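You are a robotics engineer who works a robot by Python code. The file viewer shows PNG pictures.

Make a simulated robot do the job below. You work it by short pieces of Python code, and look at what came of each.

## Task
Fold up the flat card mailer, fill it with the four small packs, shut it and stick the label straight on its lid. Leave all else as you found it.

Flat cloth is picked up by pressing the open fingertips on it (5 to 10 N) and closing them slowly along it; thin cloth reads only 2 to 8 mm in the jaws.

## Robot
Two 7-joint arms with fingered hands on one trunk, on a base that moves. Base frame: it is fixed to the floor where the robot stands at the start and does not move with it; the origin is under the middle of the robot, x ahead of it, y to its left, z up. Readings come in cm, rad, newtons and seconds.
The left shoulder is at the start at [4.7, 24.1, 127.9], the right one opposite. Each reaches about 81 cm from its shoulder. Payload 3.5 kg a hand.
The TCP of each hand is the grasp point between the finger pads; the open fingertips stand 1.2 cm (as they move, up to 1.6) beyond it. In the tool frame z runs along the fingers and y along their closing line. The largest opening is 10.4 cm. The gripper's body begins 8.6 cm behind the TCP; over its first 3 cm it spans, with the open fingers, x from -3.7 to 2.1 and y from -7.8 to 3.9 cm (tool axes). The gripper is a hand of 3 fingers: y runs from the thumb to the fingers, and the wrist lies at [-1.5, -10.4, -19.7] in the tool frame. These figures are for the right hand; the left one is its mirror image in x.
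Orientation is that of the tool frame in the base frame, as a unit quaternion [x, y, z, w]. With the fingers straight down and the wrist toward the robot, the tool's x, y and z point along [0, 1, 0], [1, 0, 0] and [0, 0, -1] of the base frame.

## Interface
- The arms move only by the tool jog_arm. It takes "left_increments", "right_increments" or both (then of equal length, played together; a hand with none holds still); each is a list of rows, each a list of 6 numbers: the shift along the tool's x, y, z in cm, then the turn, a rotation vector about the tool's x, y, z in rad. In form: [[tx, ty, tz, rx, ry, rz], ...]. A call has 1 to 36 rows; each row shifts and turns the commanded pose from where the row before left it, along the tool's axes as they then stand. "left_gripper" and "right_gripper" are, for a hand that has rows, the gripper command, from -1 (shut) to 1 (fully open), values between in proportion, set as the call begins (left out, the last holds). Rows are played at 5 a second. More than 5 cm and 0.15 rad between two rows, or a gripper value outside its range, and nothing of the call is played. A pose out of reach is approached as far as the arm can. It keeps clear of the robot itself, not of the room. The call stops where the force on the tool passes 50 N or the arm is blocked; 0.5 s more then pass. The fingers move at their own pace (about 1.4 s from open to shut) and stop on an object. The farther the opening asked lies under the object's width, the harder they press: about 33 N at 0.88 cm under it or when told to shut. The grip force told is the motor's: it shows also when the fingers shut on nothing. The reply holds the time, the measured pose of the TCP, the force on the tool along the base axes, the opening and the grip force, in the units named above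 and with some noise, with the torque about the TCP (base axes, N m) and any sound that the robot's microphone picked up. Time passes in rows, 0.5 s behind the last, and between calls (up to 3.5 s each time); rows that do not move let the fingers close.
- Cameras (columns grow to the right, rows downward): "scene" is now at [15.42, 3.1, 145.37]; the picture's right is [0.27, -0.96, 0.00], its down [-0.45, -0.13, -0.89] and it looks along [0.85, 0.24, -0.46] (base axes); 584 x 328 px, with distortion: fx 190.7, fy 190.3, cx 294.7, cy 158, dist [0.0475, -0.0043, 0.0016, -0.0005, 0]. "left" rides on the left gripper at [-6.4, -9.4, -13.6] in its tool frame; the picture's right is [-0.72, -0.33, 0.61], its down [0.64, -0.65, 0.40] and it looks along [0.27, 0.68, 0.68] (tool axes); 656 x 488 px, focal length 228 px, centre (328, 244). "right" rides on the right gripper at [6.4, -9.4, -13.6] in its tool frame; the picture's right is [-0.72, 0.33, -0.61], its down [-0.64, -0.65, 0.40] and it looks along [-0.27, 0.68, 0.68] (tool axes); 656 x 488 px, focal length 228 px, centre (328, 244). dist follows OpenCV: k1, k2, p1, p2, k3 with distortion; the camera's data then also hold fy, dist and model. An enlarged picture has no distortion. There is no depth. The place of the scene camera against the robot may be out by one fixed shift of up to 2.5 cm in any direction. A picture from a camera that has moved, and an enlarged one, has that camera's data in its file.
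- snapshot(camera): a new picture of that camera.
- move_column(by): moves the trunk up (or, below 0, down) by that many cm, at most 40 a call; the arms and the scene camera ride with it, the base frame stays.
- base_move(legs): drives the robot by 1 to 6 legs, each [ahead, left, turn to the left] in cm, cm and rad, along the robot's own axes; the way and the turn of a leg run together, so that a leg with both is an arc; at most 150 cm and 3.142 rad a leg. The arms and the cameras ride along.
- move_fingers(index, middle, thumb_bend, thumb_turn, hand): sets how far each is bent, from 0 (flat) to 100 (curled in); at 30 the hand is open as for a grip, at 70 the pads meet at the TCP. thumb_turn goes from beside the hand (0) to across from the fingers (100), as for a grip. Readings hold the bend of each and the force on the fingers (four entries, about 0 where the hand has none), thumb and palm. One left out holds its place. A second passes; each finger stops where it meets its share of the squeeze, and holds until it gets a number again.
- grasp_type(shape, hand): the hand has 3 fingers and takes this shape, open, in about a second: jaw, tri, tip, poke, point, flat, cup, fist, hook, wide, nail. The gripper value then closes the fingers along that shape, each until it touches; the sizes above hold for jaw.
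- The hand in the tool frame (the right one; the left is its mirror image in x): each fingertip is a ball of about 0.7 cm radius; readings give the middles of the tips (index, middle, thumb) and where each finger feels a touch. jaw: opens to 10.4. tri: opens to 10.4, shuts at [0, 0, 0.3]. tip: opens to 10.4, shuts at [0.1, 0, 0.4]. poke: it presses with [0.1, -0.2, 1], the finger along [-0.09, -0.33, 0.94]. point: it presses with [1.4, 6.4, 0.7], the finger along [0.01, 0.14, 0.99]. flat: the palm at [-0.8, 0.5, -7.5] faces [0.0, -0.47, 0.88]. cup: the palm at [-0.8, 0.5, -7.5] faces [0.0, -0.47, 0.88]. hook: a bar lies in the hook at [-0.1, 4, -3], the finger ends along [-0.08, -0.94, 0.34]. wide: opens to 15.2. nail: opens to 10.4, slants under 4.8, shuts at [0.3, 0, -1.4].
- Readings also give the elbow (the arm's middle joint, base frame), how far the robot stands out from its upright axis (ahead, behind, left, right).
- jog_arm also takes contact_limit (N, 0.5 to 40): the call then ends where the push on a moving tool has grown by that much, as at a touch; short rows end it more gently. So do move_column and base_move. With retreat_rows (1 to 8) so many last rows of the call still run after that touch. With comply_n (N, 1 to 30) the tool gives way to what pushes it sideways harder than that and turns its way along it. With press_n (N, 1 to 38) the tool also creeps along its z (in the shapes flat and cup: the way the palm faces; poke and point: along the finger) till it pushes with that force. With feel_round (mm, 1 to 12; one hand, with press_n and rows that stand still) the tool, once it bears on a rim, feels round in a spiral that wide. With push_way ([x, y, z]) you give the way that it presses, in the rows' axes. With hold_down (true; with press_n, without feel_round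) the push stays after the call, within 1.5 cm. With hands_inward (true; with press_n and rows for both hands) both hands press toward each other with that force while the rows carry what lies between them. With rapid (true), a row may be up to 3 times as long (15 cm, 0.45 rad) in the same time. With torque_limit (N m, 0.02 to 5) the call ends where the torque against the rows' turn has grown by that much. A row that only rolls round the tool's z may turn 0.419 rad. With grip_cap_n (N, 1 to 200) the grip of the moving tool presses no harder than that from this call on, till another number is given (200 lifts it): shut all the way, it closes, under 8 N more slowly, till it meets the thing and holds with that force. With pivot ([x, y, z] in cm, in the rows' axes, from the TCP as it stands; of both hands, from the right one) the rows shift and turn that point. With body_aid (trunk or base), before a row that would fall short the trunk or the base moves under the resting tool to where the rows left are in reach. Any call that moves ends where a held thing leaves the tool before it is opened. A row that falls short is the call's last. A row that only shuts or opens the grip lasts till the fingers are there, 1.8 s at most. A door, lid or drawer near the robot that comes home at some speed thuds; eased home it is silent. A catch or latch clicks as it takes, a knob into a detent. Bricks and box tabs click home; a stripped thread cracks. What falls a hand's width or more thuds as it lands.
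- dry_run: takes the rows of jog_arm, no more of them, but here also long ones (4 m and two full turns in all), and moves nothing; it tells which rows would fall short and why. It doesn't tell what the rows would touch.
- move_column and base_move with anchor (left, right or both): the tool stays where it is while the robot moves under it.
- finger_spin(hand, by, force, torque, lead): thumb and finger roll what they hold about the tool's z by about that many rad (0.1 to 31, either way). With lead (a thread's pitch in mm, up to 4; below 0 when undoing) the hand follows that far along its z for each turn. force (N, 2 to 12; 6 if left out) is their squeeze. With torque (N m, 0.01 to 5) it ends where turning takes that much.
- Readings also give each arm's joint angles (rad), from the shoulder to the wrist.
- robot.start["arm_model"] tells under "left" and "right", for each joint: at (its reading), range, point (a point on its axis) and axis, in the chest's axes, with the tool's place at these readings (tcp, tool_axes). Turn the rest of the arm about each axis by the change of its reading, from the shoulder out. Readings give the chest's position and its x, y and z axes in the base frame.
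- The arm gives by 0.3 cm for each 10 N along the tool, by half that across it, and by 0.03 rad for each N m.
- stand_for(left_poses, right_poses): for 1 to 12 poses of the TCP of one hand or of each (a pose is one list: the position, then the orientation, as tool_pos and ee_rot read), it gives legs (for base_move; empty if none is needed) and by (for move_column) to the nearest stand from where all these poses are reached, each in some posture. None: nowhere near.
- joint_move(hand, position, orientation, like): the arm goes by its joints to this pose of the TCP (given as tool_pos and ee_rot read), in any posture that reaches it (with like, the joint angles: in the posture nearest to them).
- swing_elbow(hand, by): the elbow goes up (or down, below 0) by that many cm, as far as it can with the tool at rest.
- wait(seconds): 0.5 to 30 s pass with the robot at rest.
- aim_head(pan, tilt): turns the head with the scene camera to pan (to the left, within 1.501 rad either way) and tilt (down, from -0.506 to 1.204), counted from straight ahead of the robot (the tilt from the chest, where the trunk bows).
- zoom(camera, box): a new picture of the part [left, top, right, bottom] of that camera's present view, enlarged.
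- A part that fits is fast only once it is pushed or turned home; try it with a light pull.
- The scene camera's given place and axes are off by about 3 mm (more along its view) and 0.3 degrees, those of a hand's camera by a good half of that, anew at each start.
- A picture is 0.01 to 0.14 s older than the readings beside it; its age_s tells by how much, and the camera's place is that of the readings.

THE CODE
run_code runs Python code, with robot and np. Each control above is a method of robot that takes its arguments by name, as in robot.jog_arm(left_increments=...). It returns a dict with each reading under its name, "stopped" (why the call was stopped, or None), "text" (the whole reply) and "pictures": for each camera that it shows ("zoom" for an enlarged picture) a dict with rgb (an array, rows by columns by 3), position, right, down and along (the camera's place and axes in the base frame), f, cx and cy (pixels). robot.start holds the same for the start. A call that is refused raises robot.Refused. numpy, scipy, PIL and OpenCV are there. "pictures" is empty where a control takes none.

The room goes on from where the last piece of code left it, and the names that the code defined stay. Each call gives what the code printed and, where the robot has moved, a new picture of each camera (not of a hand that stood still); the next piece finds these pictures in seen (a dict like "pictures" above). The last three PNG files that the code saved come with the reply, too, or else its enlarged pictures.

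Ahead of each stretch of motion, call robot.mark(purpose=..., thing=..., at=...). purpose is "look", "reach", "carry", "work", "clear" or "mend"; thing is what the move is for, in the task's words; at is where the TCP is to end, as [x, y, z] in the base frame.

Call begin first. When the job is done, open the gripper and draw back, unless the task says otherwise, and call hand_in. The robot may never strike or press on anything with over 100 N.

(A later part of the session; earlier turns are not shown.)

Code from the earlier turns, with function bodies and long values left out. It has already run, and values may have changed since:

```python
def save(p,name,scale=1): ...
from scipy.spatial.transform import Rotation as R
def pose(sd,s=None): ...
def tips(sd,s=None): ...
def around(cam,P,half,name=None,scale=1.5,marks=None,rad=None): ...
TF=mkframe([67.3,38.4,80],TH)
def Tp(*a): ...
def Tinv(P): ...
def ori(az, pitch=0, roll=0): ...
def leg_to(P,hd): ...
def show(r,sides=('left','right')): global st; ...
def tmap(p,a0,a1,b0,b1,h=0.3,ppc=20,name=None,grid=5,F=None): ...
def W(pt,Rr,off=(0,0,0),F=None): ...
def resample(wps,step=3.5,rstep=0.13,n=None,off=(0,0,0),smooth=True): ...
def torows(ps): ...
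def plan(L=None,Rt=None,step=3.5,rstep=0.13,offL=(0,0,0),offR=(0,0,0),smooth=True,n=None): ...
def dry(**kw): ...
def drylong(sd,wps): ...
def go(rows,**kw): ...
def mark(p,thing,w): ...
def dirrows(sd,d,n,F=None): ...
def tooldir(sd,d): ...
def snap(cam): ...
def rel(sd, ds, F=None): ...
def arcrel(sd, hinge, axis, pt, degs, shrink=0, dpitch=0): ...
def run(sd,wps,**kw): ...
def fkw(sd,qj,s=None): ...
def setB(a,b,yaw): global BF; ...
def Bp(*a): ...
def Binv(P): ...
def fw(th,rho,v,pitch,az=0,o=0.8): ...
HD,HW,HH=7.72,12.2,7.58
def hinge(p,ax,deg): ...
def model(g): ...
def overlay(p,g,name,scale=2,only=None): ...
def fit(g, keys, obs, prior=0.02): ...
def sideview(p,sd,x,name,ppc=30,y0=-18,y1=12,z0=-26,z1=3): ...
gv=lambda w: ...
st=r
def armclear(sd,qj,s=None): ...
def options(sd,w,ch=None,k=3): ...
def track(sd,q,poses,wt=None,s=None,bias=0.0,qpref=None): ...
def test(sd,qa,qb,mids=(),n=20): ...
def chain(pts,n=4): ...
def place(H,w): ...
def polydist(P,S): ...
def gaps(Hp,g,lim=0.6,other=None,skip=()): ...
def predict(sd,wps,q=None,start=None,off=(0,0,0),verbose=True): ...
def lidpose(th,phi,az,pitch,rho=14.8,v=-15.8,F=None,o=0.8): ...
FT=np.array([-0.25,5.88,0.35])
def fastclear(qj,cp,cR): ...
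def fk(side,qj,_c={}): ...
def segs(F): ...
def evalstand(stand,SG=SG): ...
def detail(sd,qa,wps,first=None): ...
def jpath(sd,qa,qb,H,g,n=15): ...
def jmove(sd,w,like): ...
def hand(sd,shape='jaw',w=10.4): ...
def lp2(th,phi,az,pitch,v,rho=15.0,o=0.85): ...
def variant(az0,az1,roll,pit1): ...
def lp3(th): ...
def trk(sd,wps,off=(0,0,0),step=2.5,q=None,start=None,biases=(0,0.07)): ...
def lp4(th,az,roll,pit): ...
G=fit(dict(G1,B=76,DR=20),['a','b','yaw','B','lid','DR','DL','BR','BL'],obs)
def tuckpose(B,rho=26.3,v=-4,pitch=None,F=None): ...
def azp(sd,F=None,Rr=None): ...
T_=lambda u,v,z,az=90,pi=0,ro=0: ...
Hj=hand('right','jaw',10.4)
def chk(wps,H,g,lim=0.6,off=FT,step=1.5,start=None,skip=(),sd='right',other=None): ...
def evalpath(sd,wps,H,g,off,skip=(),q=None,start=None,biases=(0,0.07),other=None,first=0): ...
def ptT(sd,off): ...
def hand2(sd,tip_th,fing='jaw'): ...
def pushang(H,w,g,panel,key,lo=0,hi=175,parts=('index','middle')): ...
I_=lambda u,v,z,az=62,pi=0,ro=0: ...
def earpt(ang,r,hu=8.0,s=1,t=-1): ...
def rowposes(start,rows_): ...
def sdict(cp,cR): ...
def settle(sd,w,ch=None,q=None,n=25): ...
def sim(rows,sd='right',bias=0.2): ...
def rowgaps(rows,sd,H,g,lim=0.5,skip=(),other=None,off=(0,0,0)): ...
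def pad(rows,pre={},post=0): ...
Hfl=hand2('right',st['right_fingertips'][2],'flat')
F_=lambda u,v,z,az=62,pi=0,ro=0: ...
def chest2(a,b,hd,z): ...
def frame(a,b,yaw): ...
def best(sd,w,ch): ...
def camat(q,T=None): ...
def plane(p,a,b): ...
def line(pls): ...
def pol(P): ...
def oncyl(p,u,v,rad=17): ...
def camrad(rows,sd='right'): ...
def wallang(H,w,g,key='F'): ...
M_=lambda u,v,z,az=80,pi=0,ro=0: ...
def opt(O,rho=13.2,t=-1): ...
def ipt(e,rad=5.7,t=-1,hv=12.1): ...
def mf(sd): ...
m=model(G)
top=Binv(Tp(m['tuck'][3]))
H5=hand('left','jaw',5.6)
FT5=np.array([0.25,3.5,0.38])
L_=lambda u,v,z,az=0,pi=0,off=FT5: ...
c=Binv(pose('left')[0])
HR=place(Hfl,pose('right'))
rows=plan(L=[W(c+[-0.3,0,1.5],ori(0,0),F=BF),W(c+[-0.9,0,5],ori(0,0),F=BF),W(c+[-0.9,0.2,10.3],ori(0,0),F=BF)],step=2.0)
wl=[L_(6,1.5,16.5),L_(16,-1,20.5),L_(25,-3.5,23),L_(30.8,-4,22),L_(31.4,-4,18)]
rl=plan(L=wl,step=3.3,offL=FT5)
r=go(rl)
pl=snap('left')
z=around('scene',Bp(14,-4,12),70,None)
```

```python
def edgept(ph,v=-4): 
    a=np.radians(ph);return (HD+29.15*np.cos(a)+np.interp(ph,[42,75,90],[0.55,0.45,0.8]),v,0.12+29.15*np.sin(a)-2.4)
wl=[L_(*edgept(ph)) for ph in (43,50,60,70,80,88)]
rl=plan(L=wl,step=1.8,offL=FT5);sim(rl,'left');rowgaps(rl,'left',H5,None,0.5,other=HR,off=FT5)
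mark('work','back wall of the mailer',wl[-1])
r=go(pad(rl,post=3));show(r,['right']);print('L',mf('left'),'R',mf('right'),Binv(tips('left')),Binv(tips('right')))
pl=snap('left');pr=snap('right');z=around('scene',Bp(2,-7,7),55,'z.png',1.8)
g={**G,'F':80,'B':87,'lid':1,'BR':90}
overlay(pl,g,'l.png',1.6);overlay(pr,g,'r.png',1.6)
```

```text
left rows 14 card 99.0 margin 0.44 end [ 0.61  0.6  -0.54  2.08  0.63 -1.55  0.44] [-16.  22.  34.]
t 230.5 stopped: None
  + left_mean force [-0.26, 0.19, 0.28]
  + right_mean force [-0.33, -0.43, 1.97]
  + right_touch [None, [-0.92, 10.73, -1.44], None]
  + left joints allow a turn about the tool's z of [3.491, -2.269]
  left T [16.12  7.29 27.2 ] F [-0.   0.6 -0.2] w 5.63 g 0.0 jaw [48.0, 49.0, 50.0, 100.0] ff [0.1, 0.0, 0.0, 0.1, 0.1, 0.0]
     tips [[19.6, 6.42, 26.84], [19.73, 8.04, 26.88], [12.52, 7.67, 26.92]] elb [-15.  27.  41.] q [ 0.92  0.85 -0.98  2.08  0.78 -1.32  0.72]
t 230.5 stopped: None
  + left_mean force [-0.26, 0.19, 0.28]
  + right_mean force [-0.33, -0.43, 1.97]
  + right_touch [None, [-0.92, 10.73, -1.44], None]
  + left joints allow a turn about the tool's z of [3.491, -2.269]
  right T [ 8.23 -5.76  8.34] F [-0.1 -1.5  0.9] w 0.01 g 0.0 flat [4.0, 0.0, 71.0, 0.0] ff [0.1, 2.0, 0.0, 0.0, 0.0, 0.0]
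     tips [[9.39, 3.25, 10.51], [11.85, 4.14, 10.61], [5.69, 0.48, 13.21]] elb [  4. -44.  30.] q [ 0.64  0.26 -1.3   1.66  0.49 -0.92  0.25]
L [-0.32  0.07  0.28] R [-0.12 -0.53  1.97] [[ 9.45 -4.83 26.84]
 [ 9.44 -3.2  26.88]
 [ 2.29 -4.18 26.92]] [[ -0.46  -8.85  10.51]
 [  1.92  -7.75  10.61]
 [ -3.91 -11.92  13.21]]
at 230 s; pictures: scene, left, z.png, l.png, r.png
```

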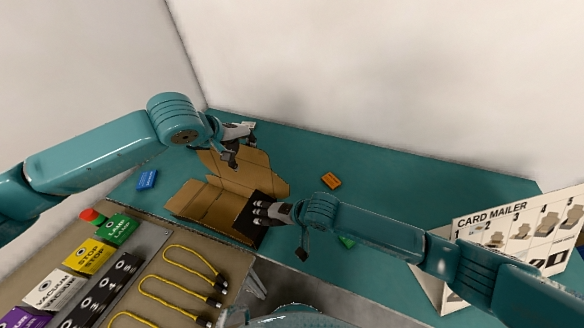

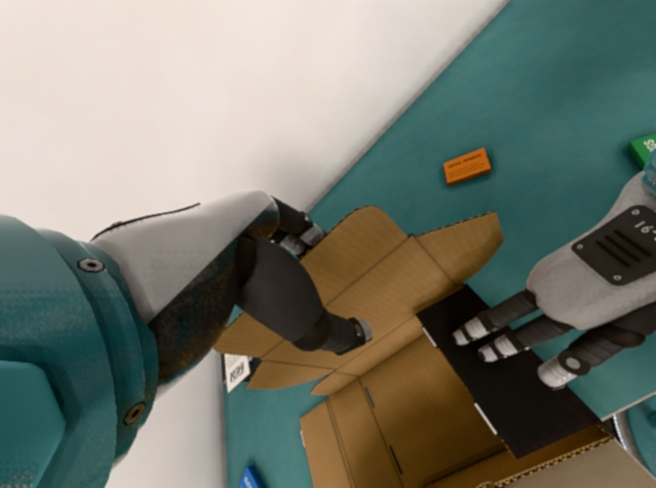

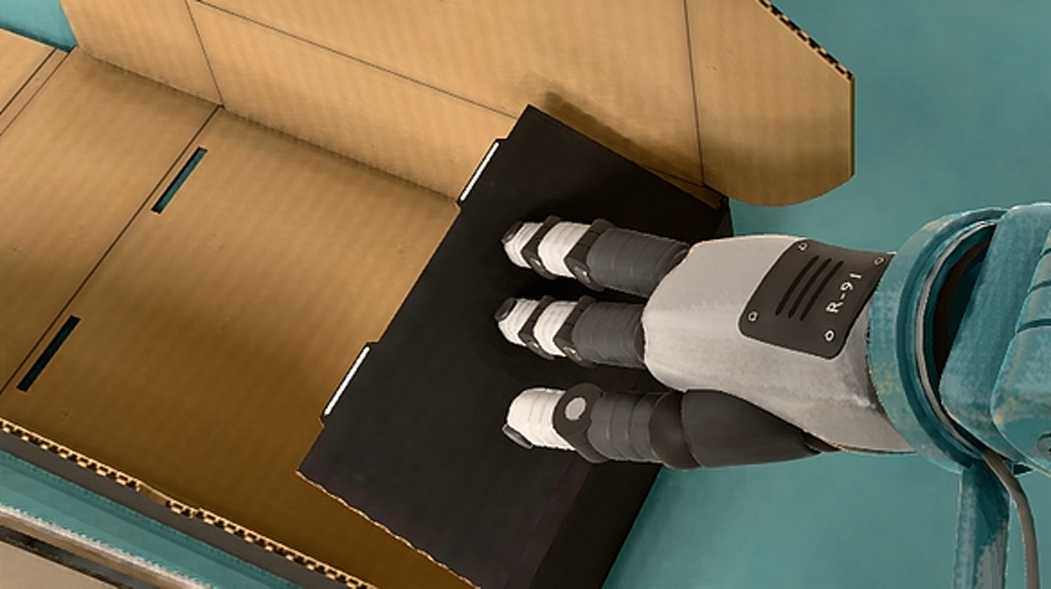

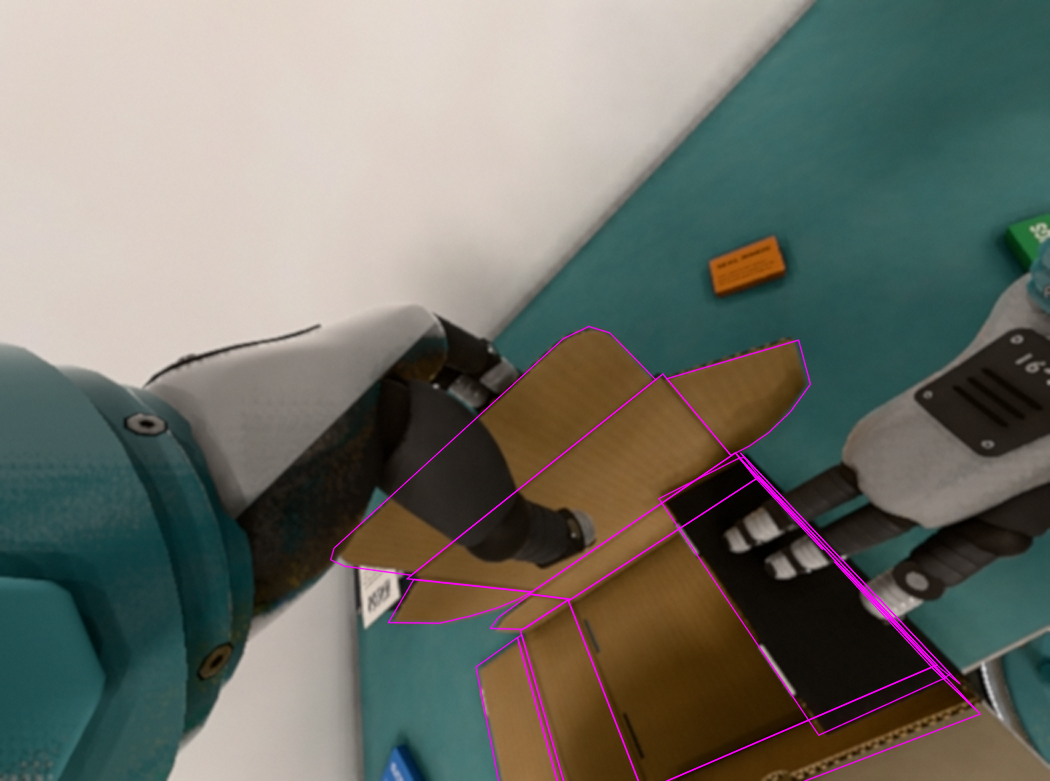

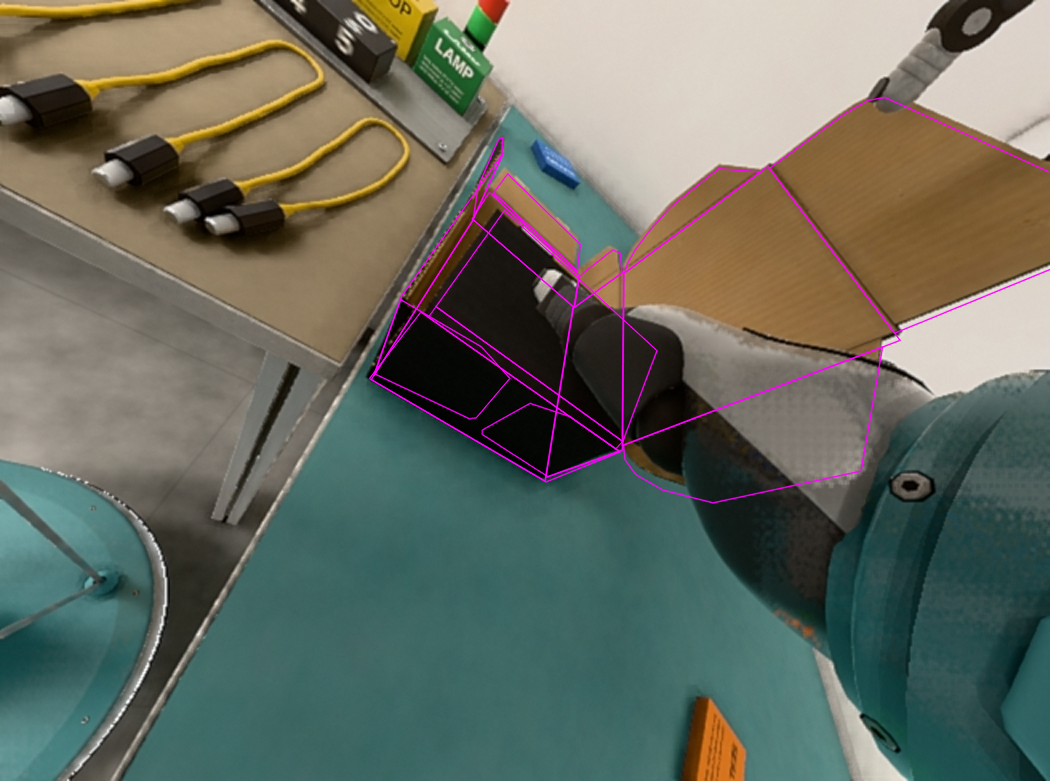

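```python
obs=[(z,1.8,'IR',2,529,105),(z,1.8,'IR',1,298,472),(z,1.8,'base',2,219,107),(z,1.8,'lid',0,703,186),(pl,1.6,'IR',2,663,503),(pl,1.6,'IR',1,825,735),(pl,1.6,'base',2,573,601),(pl,1.6,'lid',1,660,375),(pl,1.6,'lid',2,407,577),(pl,1.6,'IL',2,481,668),(pr,1.6,'OR',0,368,378),(pr,1.6,'OR',3,547,481),(pr,1.6,'F',1,404,300),(pr,1.6,'lid',1,899,331)]
g2=fit({**G,'B':87,'lid':1,'F':80,'SR':34,'IR':34},['a','b','yaw','B','lid','F','OR','SR','IR'],obs)
G.update(g2);G['BR']=90;setB(G['a'],G['b'],G['yaw'])
MTn=np.array(st['right_fingertips'][1]);cM=Binv(tips('right'))[1];print(cM,azp('right'),MTn)
w=W(cM+[-0.5,0,0.0],ori(84,18),MTn,BF)
rows=plan(Rt=[w],step=1.5,rstep=0.07,offR=MTn);c=sim(rows);camrad(rows);rowgaps(rows,'right',Hfl,G,0.3,off=MTn,skip=('IR',))
mark('work','right inner wall of the mailer',W([0,-11.85,3.5],ori(88,0),F=BF))
if c>8:
    r=go(pad(rows,post=2));print(mf('right'),Binv(tips('right')))
```

```text
{'a': 10.4, 'b': 12.0, 'yaw': -4.45, 'B': 86.15, 'lid': 1.88, 'F': 82.57, 'OR': 89.85, 'SR': 33.03, 'IR': 33.07} err [0.16 0.14 0.17 0.5  0.24 0.2  0.51 0.14 0.23 0.61 0.08 0.18 0.07 0.38]
[ 2.05 -7.72 10.61] (np.float64(80.1), np.float64(2.1), np.float64(-0.1)) [-1.05 10.57 -1.89]
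right rows 5 card 11.4 margin 0.67 end [ 0.46  0.31 -1.19  1.53  0.6  -0.47 -0.11] [ -0. -47.  27.]
cam radius min 23.9, z min 16.1
t 232.3 stopped: None
  + left_mean force [0.14, 0.16, 0.11]
  + right_mean force [0.52, -0.7, 1.25]
  + right_touch [None, [-1.0, 10.77, -1.48], None]
  + right joints allow a turn about the tool's z of [0.698, -0.349]
  right T [ 8.74 -4.92  5.7 ] F [-0.5 -0.7  2.5] w 0.01 g 0.2 flat [1.0, 0.0, 71.0, 0.0] ff [0.0, 1.9, 0.0, 0.0, 0.0, 0.0]
     tips [[9.22, 3.41, 10.63], [11.56, 4.25, 11.03], [5.51, -0.39, 11.88]] elb [  2. -47.  29.] q [ 0.56  0.34 -1.33  1.54  0.5  -0.42  0.11]
[ 0.76 -0.43  1.25] [[ -0.51  -8.66  10.63]
 [  1.75  -7.63  11.03]
 [ -3.91 -12.73  11.88]]
at 232 s; pictures: scene, right
```

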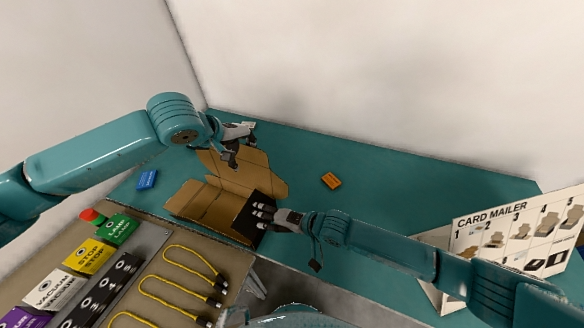

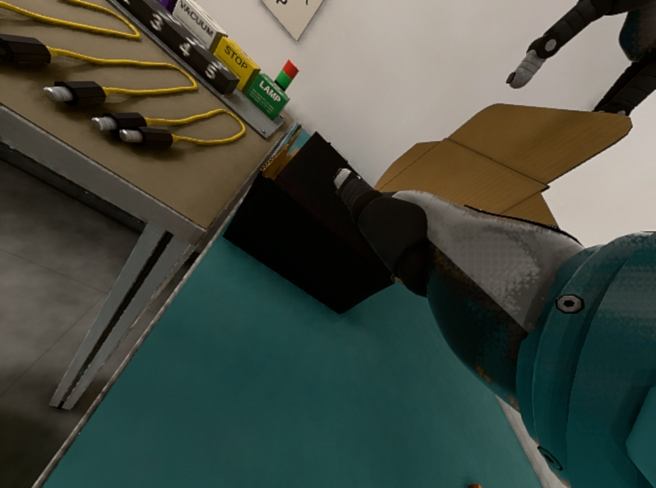

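```python
r=robot.move_fingers(index=16,middle=16,thumb_turn=100,thumb_bend=35,hand='right');show(r,['right']);print(mf('right'),Binv(tips('right')),st['right_fingertips'])
pl=snap('left');pr=snap('right');z=around('scene',Bp(1,-9,6),50,'z.png',1.8);save(pl,'l.png',1.6)
```

```text
t 233.7 stopped: None
  + left_mean force [0.13, -0.12, -0.05]
  + right_mean force [0.26, 0.52, 4.15]
  + right_touch [None, [-0.97, 8.87, -0.03], None]
  right T [ 8.68 -4.83  5.81] F [0.6 2.  3.9] w 10.79 g 2.0 fingers [11.0, 12.0, 34.0, 29.0] ff [0.0, 4.0, 0.0, 0.1, 0.1, 0.0]
     tips [[9.08, 2.84, 9.64], [11.17, 3.13, 9.2], [0.22, -5.46, 7.92]] elb [  2. -47.  29.] q [ 0.56  0.34 -1.33  1.54  0.5  -0.42  0.11]
[0.03 0.58 4.15] [[ -0.6   -9.24   9.64]
 [  1.45  -8.79   9.2 ]
 [ -8.79 -18.2    7.92]] [[1.0, 8.43, -1.22], [-1.0, 8.92, -0.59], [8.2, -1.38, -2.69]]
at 234 s; pictures: scene, right, z.png, l.png
```

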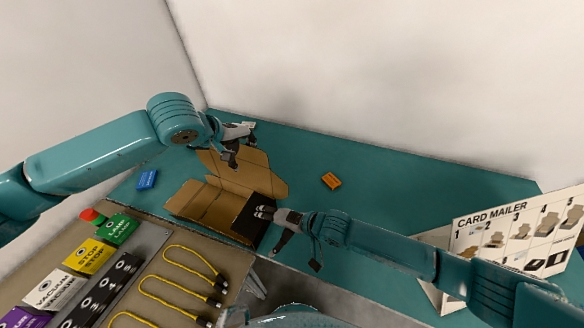

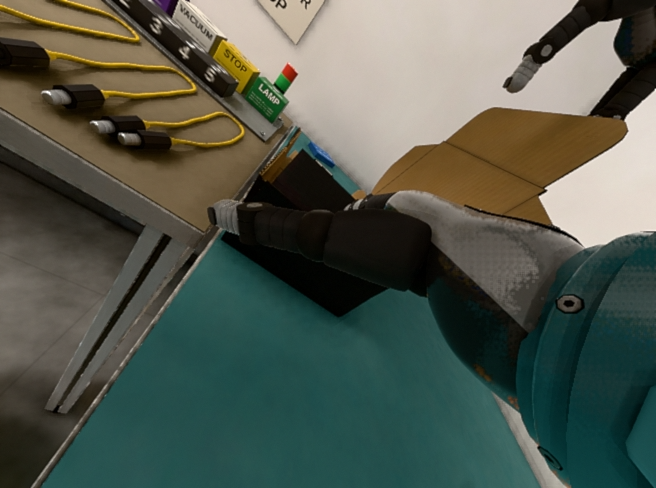

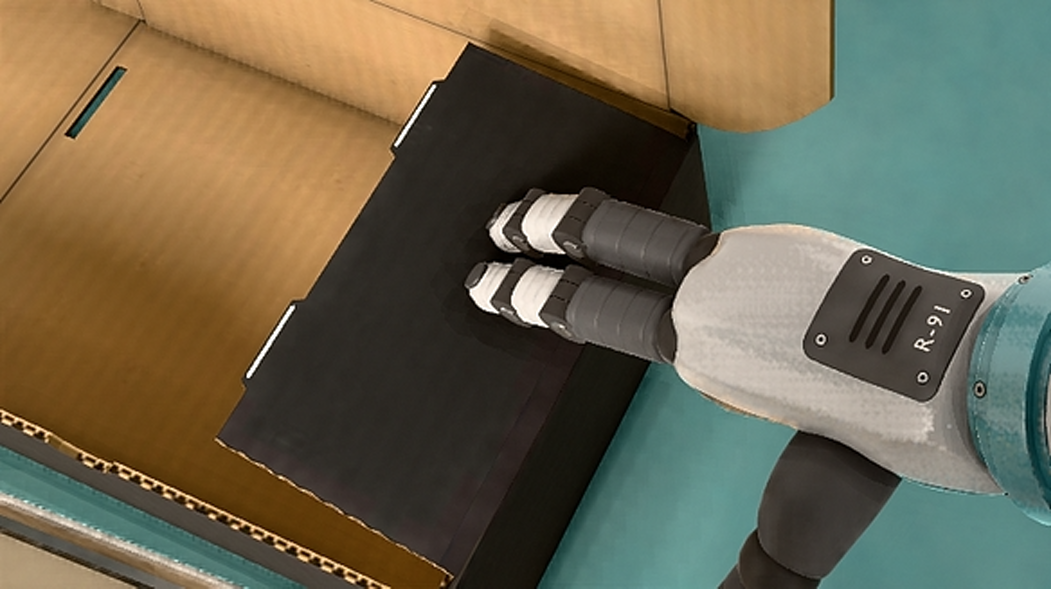

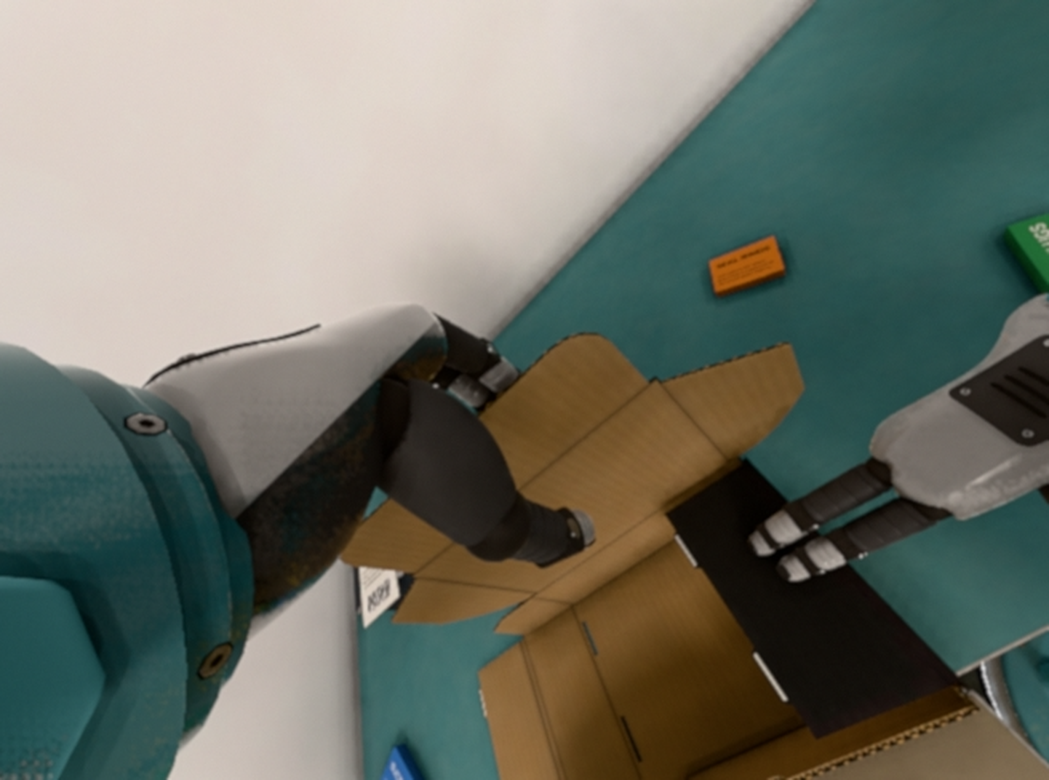

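```python
r=robot.wait(seconds=1.0);show(r,['right']);print(mf('right'),Binv(tips('right')),st['right_fingertips'])
pl=snap('left');pr=snap('right');z=around('scene',Bp(1,-9,6),55,'z.png',1.8);save(pl,'l.png',1.6);save(pr,'r.png',1.6)
```

```text
t 234.8 stopped: None
  + left_mean force [0.5, -0.13, 0.03]
  + right_mean force [0.67, 1.19, 4.06]
  + right_touch [None, [-1.0, 8.75, 0.0], None]
  right T [ 8.69 -4.85  5.78] F [-0.9  1.8  3.5] w 12.47 g 1.5 fingers [15.0, 12.0, 33.0, 70.0] ff [0.0, 3.6, 0.0, 0.0, 0.1, 0.1]
     tips [[9.06, 2.49, 9.17], [11.14, 3.12, 9.15], [2.7, -9.13, 4.75]] elb [  2. -47.  29.] q [ 0.56  0.34 -1.33  1.54  0.5  -0.42  0.11]
[0.13 1.36 4.06] [[ -0.6   -9.59   9.17]
 [  1.42  -8.79   9.15]
 [ -6.03 -21.66   4.75]] [[0.93, 7.98, -0.92], [-1.0, 8.92, -0.59], [5.13, -5.33, -0.7]]
at 235 s; pictures: scene, right, z.png, l.png, r.png
```

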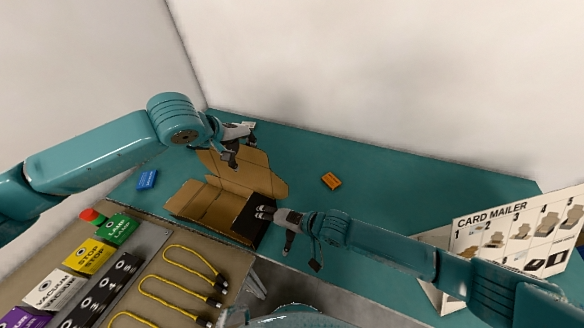

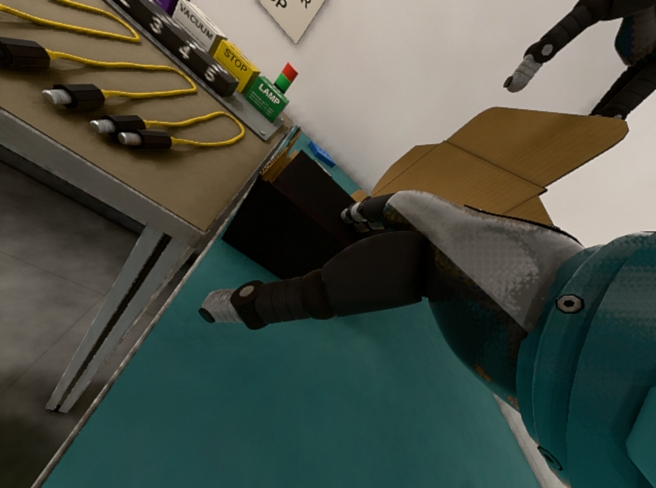

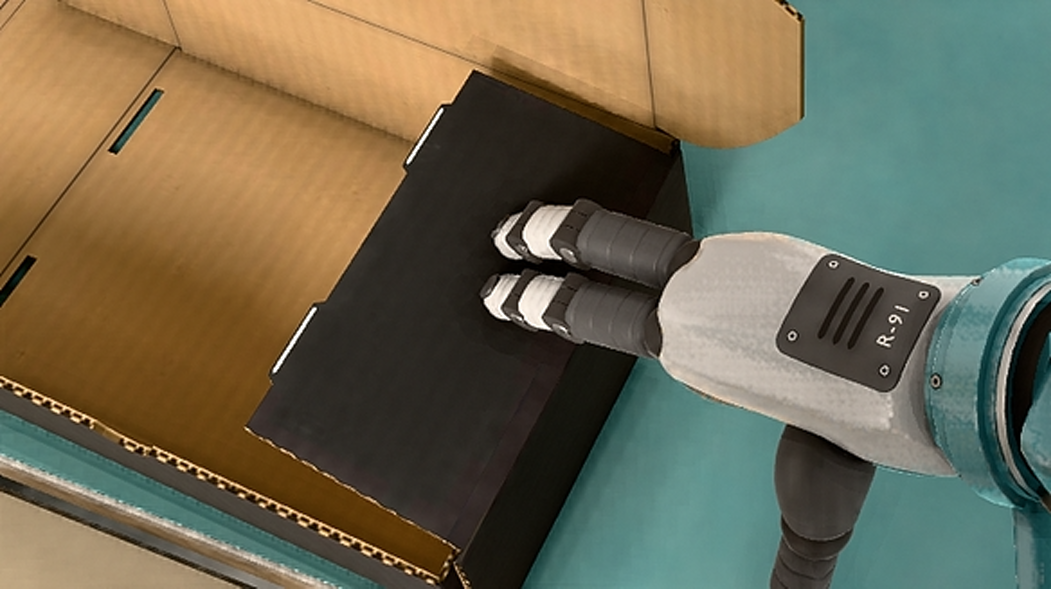

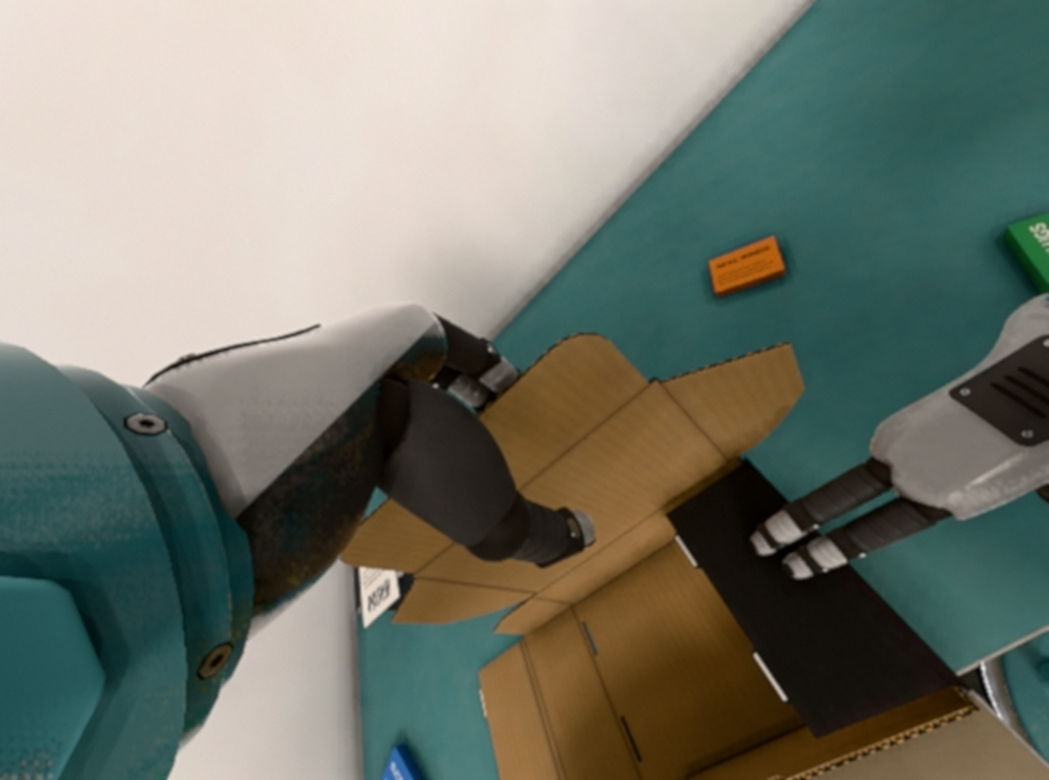

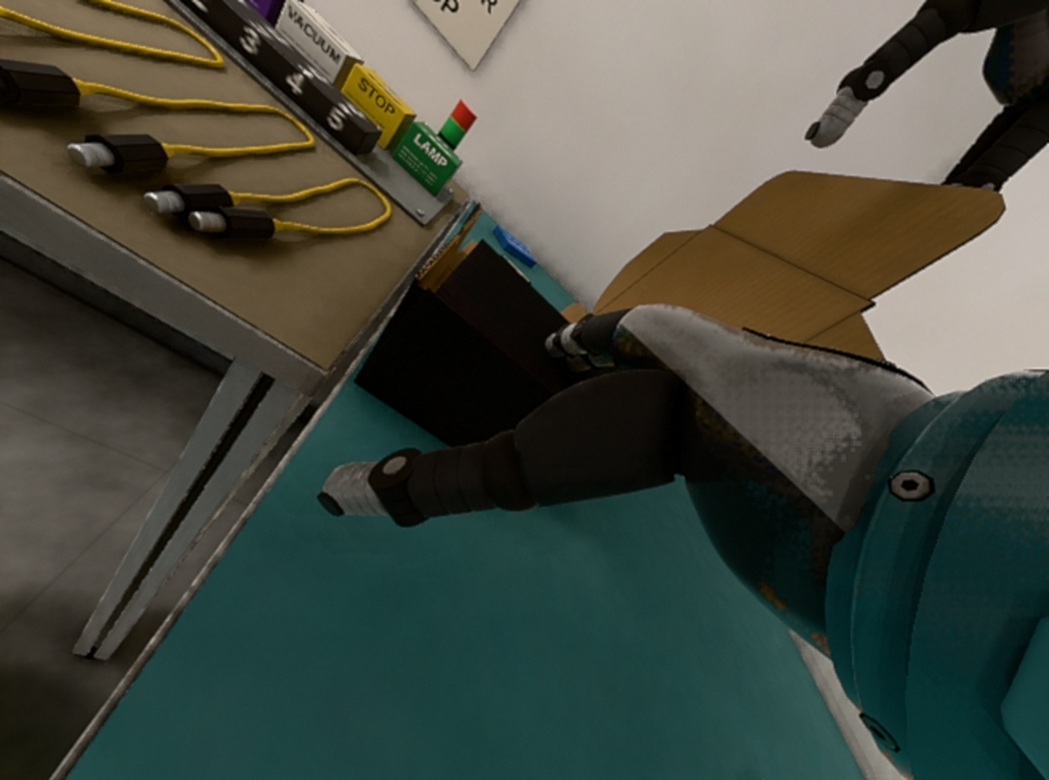

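```python
obs=[(z,1.8,'IR',2,473,70),(z,1.8,'IR',1,246,428),(z,1.8,'base',2,179,48),(z,1.8,'lid',0,656,130),(z,1.8,'OR',1,456,563),(z,1.8,'IR',0,451,547),(z,1.8,'F',1,441,581),(pl,1.6,'IR',2,666,514),(pl,1.6,'IR',1,817,738),(pl,1.6,'base',2,574,604),(pl,1.6,'lid',1,657,380),(pl,1.6,'lid',2,413,577),(pl,1.6,'IL',2,480,671),(pl,1.6,'OR',1,962,688),(pl,1.6,'F',1,978,706),(pr,1.6,'OR',0,354,382),(pr,1.6,'F',1,417,278),(pr,1.6,'IR',1,482,241),(pr,1.6,'lid',1,874,304)]
g2=fit({**G,'SR':45,'IR':45,'OR':85},['a','b','yaw','B','lid','F','OR','SR','IR'],obs)
overlay(z,g2,'o.png',1.8)
```

```text
{'a': 10.15, 'b': 12.17, 'yaw': -4.63, 'B': 85.73, 'lid': 1.87, 'F': 84.4, 'OR': 91.14, 'SR': 28.98, 'IR': 50.75} err [0.28 0.25 0.2  0.58 0.16 0.1  0.13 0.27 0.26 0.6  0.34 0.57 0.51 0.25 0.26 0.18 0.22 0.13 0.36]
at 235 s; pictures: o.png
```

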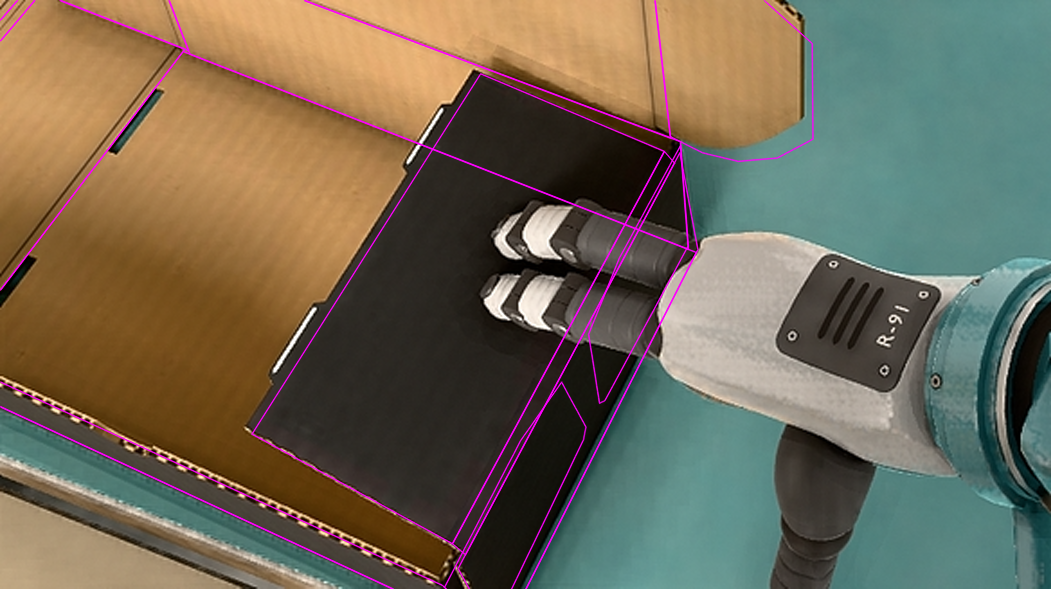

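```python
G.update(a=10.2,b=12.3,yaw=-4.5,B=86,lid=2,F=83,OR=90.5,SR=42,IR=42);setB(G['a'],G['b'],G['yaw'])
cM=Binv(tips('right'))[1];print(cM)
rows={'right_increments':dirrows('right',[-0.3,-5.4-cM[1],0.2],5,BF)};sim(rows)
r=go(rows);print(Binv(tips('right')))
r=robot.grasp_type(shape='jaw',hand='right');show(r,['right']);print(mf('right'),Binv(tips('right')),st['right_fingertips'])
pl=snap('left');pr=snap('right');z=around('scene',Bp(1,-9,6),55,'z.png',1.8);save(pl,'l.png',1.6);save(pr,'r.png',1.6)
```

```text
[ 1.66 -9.07  9.15]
right rows 5 card 11.4 margin 0.61 end [ 0.53  0.2  -1.24  1.43  0.56 -0.46 -0.05] [  0. -44.  28.]
t 236.2 stopped: None
  + right_touch [None, [-1.09, 8.28, 0.27], None]
  + right joints allow a turn about the tool's z of [0.524, -0.349]
  right T [ 8.63 -1.3   5.99] F [ 1.6 -1.5  3.5] w 11.7 g 1.4 fingers [15.0, 15.0, 33.0, 100.0] ff [0.0, 2.8, 0.0, 0.0, 0.1, 0.0]
     tips [[9.08, 5.93, 9.1], [11.23, 6.31, 8.8], [7.71, -6.17, 4.05]] elb [  2. -44.  28.] q [ 0.58  0.22 -1.33  1.44  0.49 -0.44  0.11]
[[ -0.62  -6.44   9.1 ]
 [  1.49  -5.89   8.8 ]
 [ -1.03 -18.61   4.05]]
t 237.1 stopped: None
  + right_touch [[0.6, 6.04, 0.72], [-1.05, 6.5, 0.83], None]
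  right T [ 8.6  -0.92  6.24] F [0.7 0.5 6.2] w 9.92 g 0.0 jaw [27.0, 26.0, 34.0, 98.0] ff [4.1, 2.8, 0.0, 0.0, 0.1, 0.0]
     tips [[9.11, 4.96, 8.06], [10.92, 5.12, 8.08], [7.59, -6.49, 4.19]] elb [  2. -44.  28.] q [ 0.58  0.22 -1.33  1.44  0.49 -0.43  0.11]
Traceback (most recent call last):
  File "code140", line 5, in <module>
    r=robot.grasp_type(shape='jaw',hand='right');show(r,['right']);print(mf('right'),Binv(tips('right')),st['right_fingertips'])
                                                                         ~~^^^^^^^^^
  File "code131", line 1, in mf
    def mf(sd): return BF[1].inv().apply(st[sd+'_mean force']).round(2)
                                         ~~^^^^^^^^^^^^^^^^^^
KeyError: 'right_mean force'
at 237 s; pictures: scene, right
```

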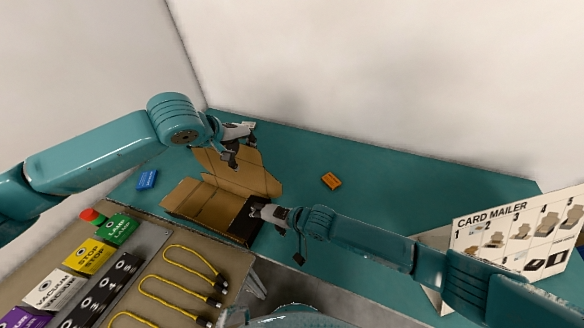

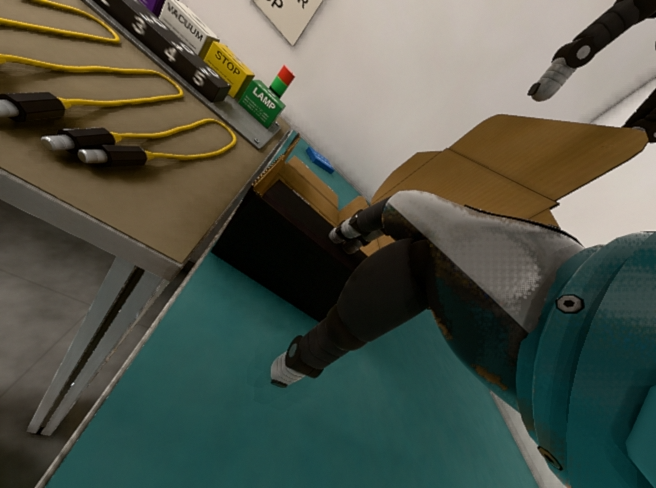

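```python
def mf(sd): return BF[1].inv().apply(st.get(sd+'_mean force',st[sd+'_wrist_force'])).round(2)
print(Binv(tips('right')),st['right_fingertips'])
pl=snap('left');pr=snap('right');z=around('scene',Bp(1,-7,6),55,'z.png',1.8);save(pl,'l.png',1.6);save(pr,'r.png',1.6)
```

```text
[[ -0.51  -7.4    8.06]
 [  1.28  -7.1    8.08]
 [ -1.12 -18.94   4.19]] [[0.57, 6.15, 0.15], [-1.18, 6.62, 0.28], [-0.03, -6.02, 0.14]]
at 240 s; pictures: z.png, l.png, r.png
```

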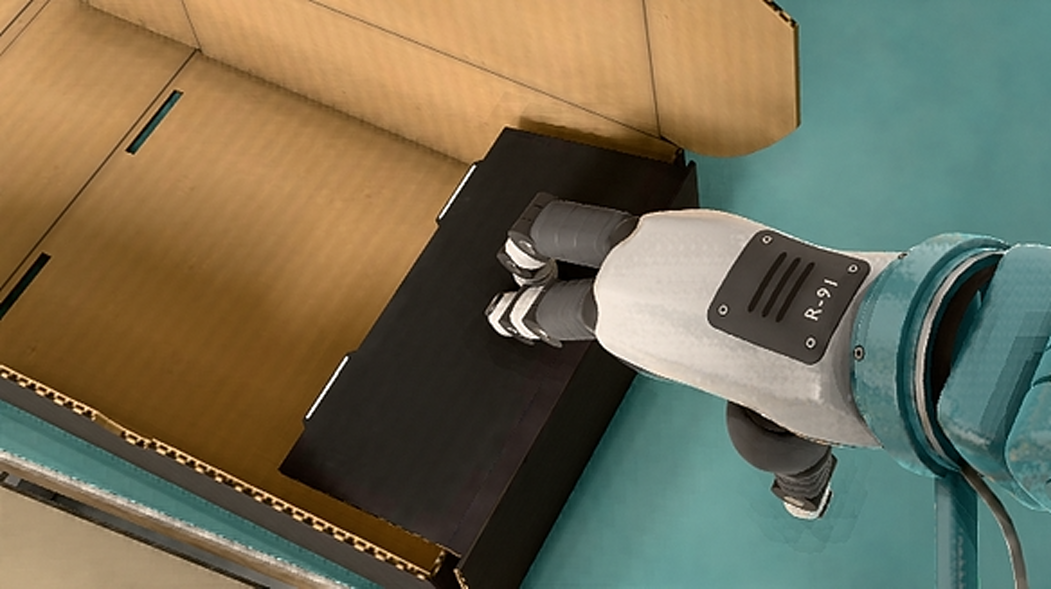

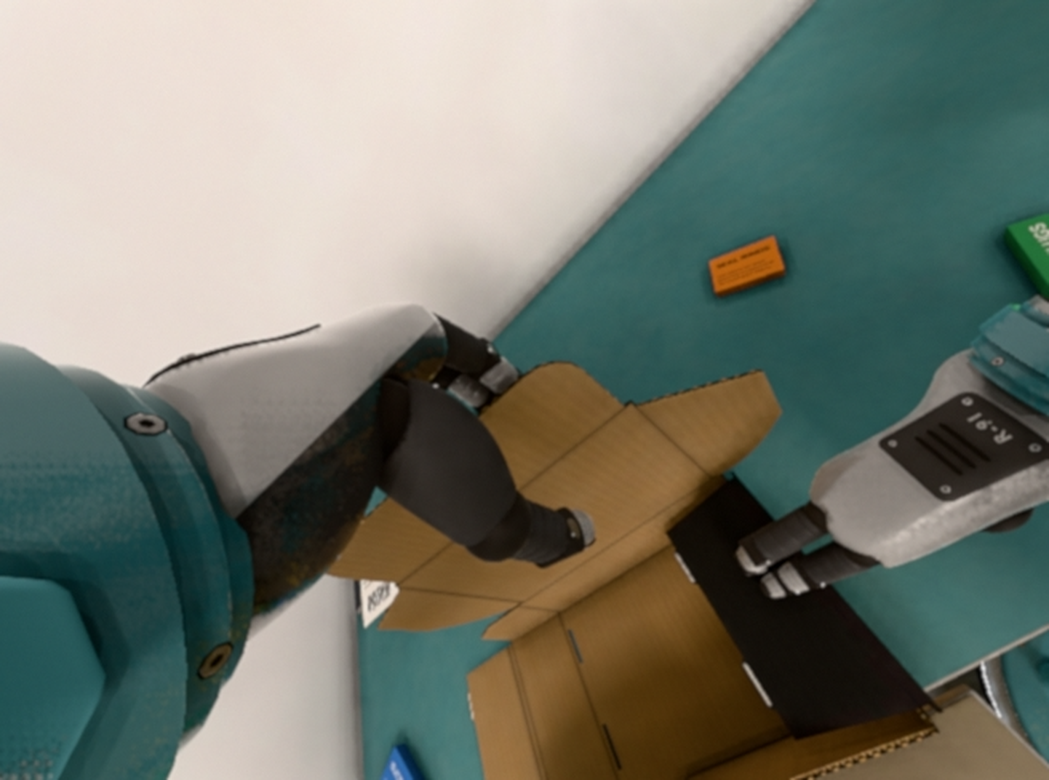

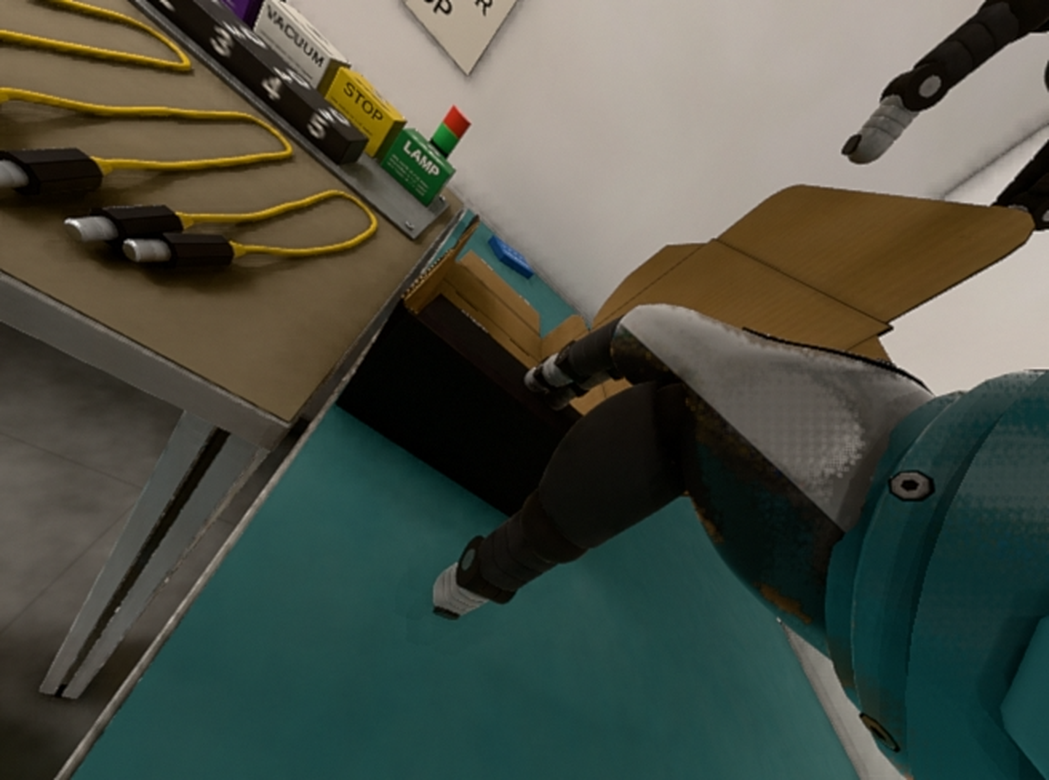

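```python
obs=[(z,1.8,'IR',2,505,127),(z,1.8,'IR',1,280,468),(z,1.8,'base',2,198,50),(z,1.8,'lid',0,661,137),(z,1.8,'OR',1,455,570),(z,1.8,'OR',2,684,149),(z,1.8,'F',1,428,577),(pl,1.6,'IR',2,668,531),(pl,1.6,'IR',1,795,738),(pl,1.6,'base',2,559,612),(pl,1.6,'lid',1,632,404),(pl,1.6,'lid',2,395,585),(pl,1.6,'IL',2,467,674),(pl,1.6,'OR',1,941,710),(pl,1.6,'F',1,932,731),(pr,1.6,'OR',0,335,402),(pr,1.6,'F',1,404,295),(pr,1.6,'lid',1,890,328),(pr,1.6,'IL',1,468,253)]
g2=fit({**G,'SR':55,'IR':55,'OR':88},['a','b','yaw','B','lid','F','OR','SR','IR'],obs)
overlay(z,g2,'o.png',1.8);overlay(pl,g2,'l.png',1.6)
hand_tips=tips('right')
Bt=(Tp(g2['a'],g2['b'],0),TF[1]*R.from_euler('z',g2['yaw'],degrees=True));print(Bt[1].inv().apply(hand_tips-Bt[0]))
print(Bt[1].inv().apply(Tp(model(g2)['IR'])-Bt[0]) if False else [Bt[1].inv().apply(Tp(x)-Bt[0]).round(2) for x in model(g2)['IR']])
```

```text
{'a': 10.2, 'b': 14.38, 'yaw': -5.46, 'B': 85.96, 'lid': 0.61, 'F': 84.69, 'OR': 87.94, 'SR': 33.24, 'IR': 74.86} err [0.3  0.29 0.14 0.47 0.07 0.53 0.13 0.43 0.27 0.5  0.21 0.62 0.46 0.47 0.14 0.25 0.26 0.42 0.49]
[[ -0.19  -9.48   8.06]
 [  1.59  -9.15   8.08]
 [ -0.61 -21.03   4.19]]
[array([ -7.4 , -12.11,   8.31]), array([-7.15, -5.05,  6.28]), array([ 7.15, -5.05,  6.28]), array([  7.4 , -12.11,   8.31])]
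at 240 s; pictures: o.png, l.png
```

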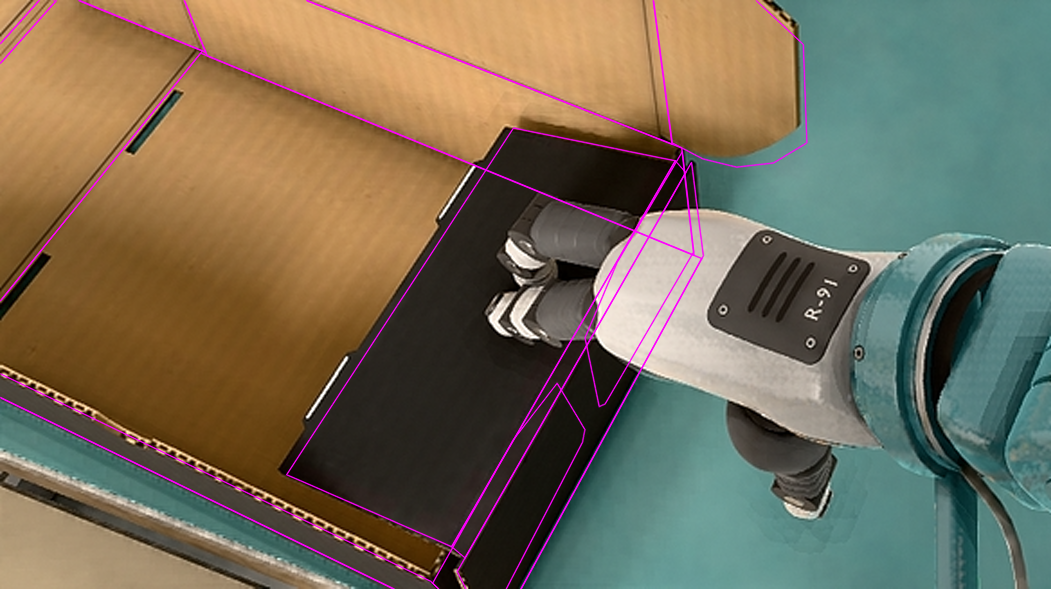

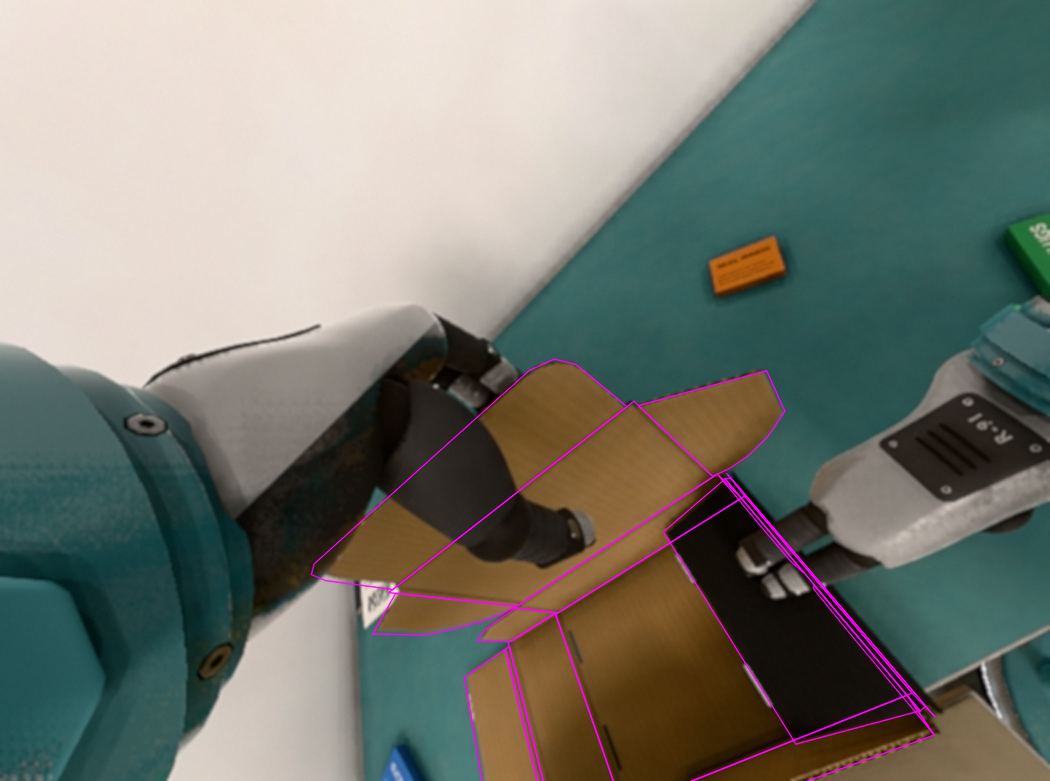

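```python
G.update(a=10.2,b=14.4,yaw=-5.3,B=86,lid=1,F=84,OR=89,SR=50,IR=60);setB(G['a'],G['b'],G['yaw'])
cF=Binv(pose('right')[0]+pose('right')[1].apply(FT));print(cF,azp('right'))
J_=lambda u,v,z,az=88,pi=0:W([u,v,z],ori(az,pi),FT,BF)
wj=[J_(0.6,-8.7,6.6,86,12),J_(0.6,-7.9,5.3,87,6),J_(0.6,-8.0,4.2,88,0)]
rows=plan(Rt=wj,step=0.8,rstep=0.06,offR=FT);c=sim(rows);camrad(rows);rowgaps(rows,'right',Hj,G,0.4,off=FT,skip=('IR',))
if c>8:
    r=go(pad(rows,post=2));print(mf('right'),Binv(tips('right')))
pl=snap('left');pr=snap('right');z=around('scene',Bp(1,-8,5),50,'z.png',1.8);save(pl,'l.png',1.6);save(pr,'r.png',1.6)
```

```text
[ 0.58 -9.76  7.78] (np.float64(84.8), np.float64(18.6), np.float64(0.1))
right rows 6 card 12.1 margin 0.37 end [ 0.61 -0.03 -1.17  1.19  0.61 -0.84 -0.17] [  1. -36.  29.]
cam radius min 25.5, z min 17.2
t 241.4 stopped: None
  + left_mean force [0.12, 0.08, -0.23]
  + right_mean force [0.36, 1.07, 2.09]
  + right_touch [None, [-1.16, 5.38, 0.84], None]
  + right joints allow a turn about the tool's z of [0.873, -0.873]
  right T [9.07 0.25 4.06] F [-0.4  0.8  1.4] w 9.62 g 0.0 jaw [32.0, 30.0, 33.0, 97.0] ff [0.0, 1.5, 0.0, 0.1, 0.0, 0.0]
     tips [[9.25, 5.97, 3.78], [10.98, 5.95, 3.63], [8.33, -5.73, 3.98]] elb [  5. -36.  32.] q [ 0.77  0.01 -1.43  1.19  0.72 -0.73  0.03]
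[-0.12  1.12  2.09] [[ -0.16  -8.48   3.78]
 [  1.55  -8.35   3.63]
 [  0.   -20.22   3.98]]
at 244 s; pictures: scene, right, z.png, l.png, r.png
```

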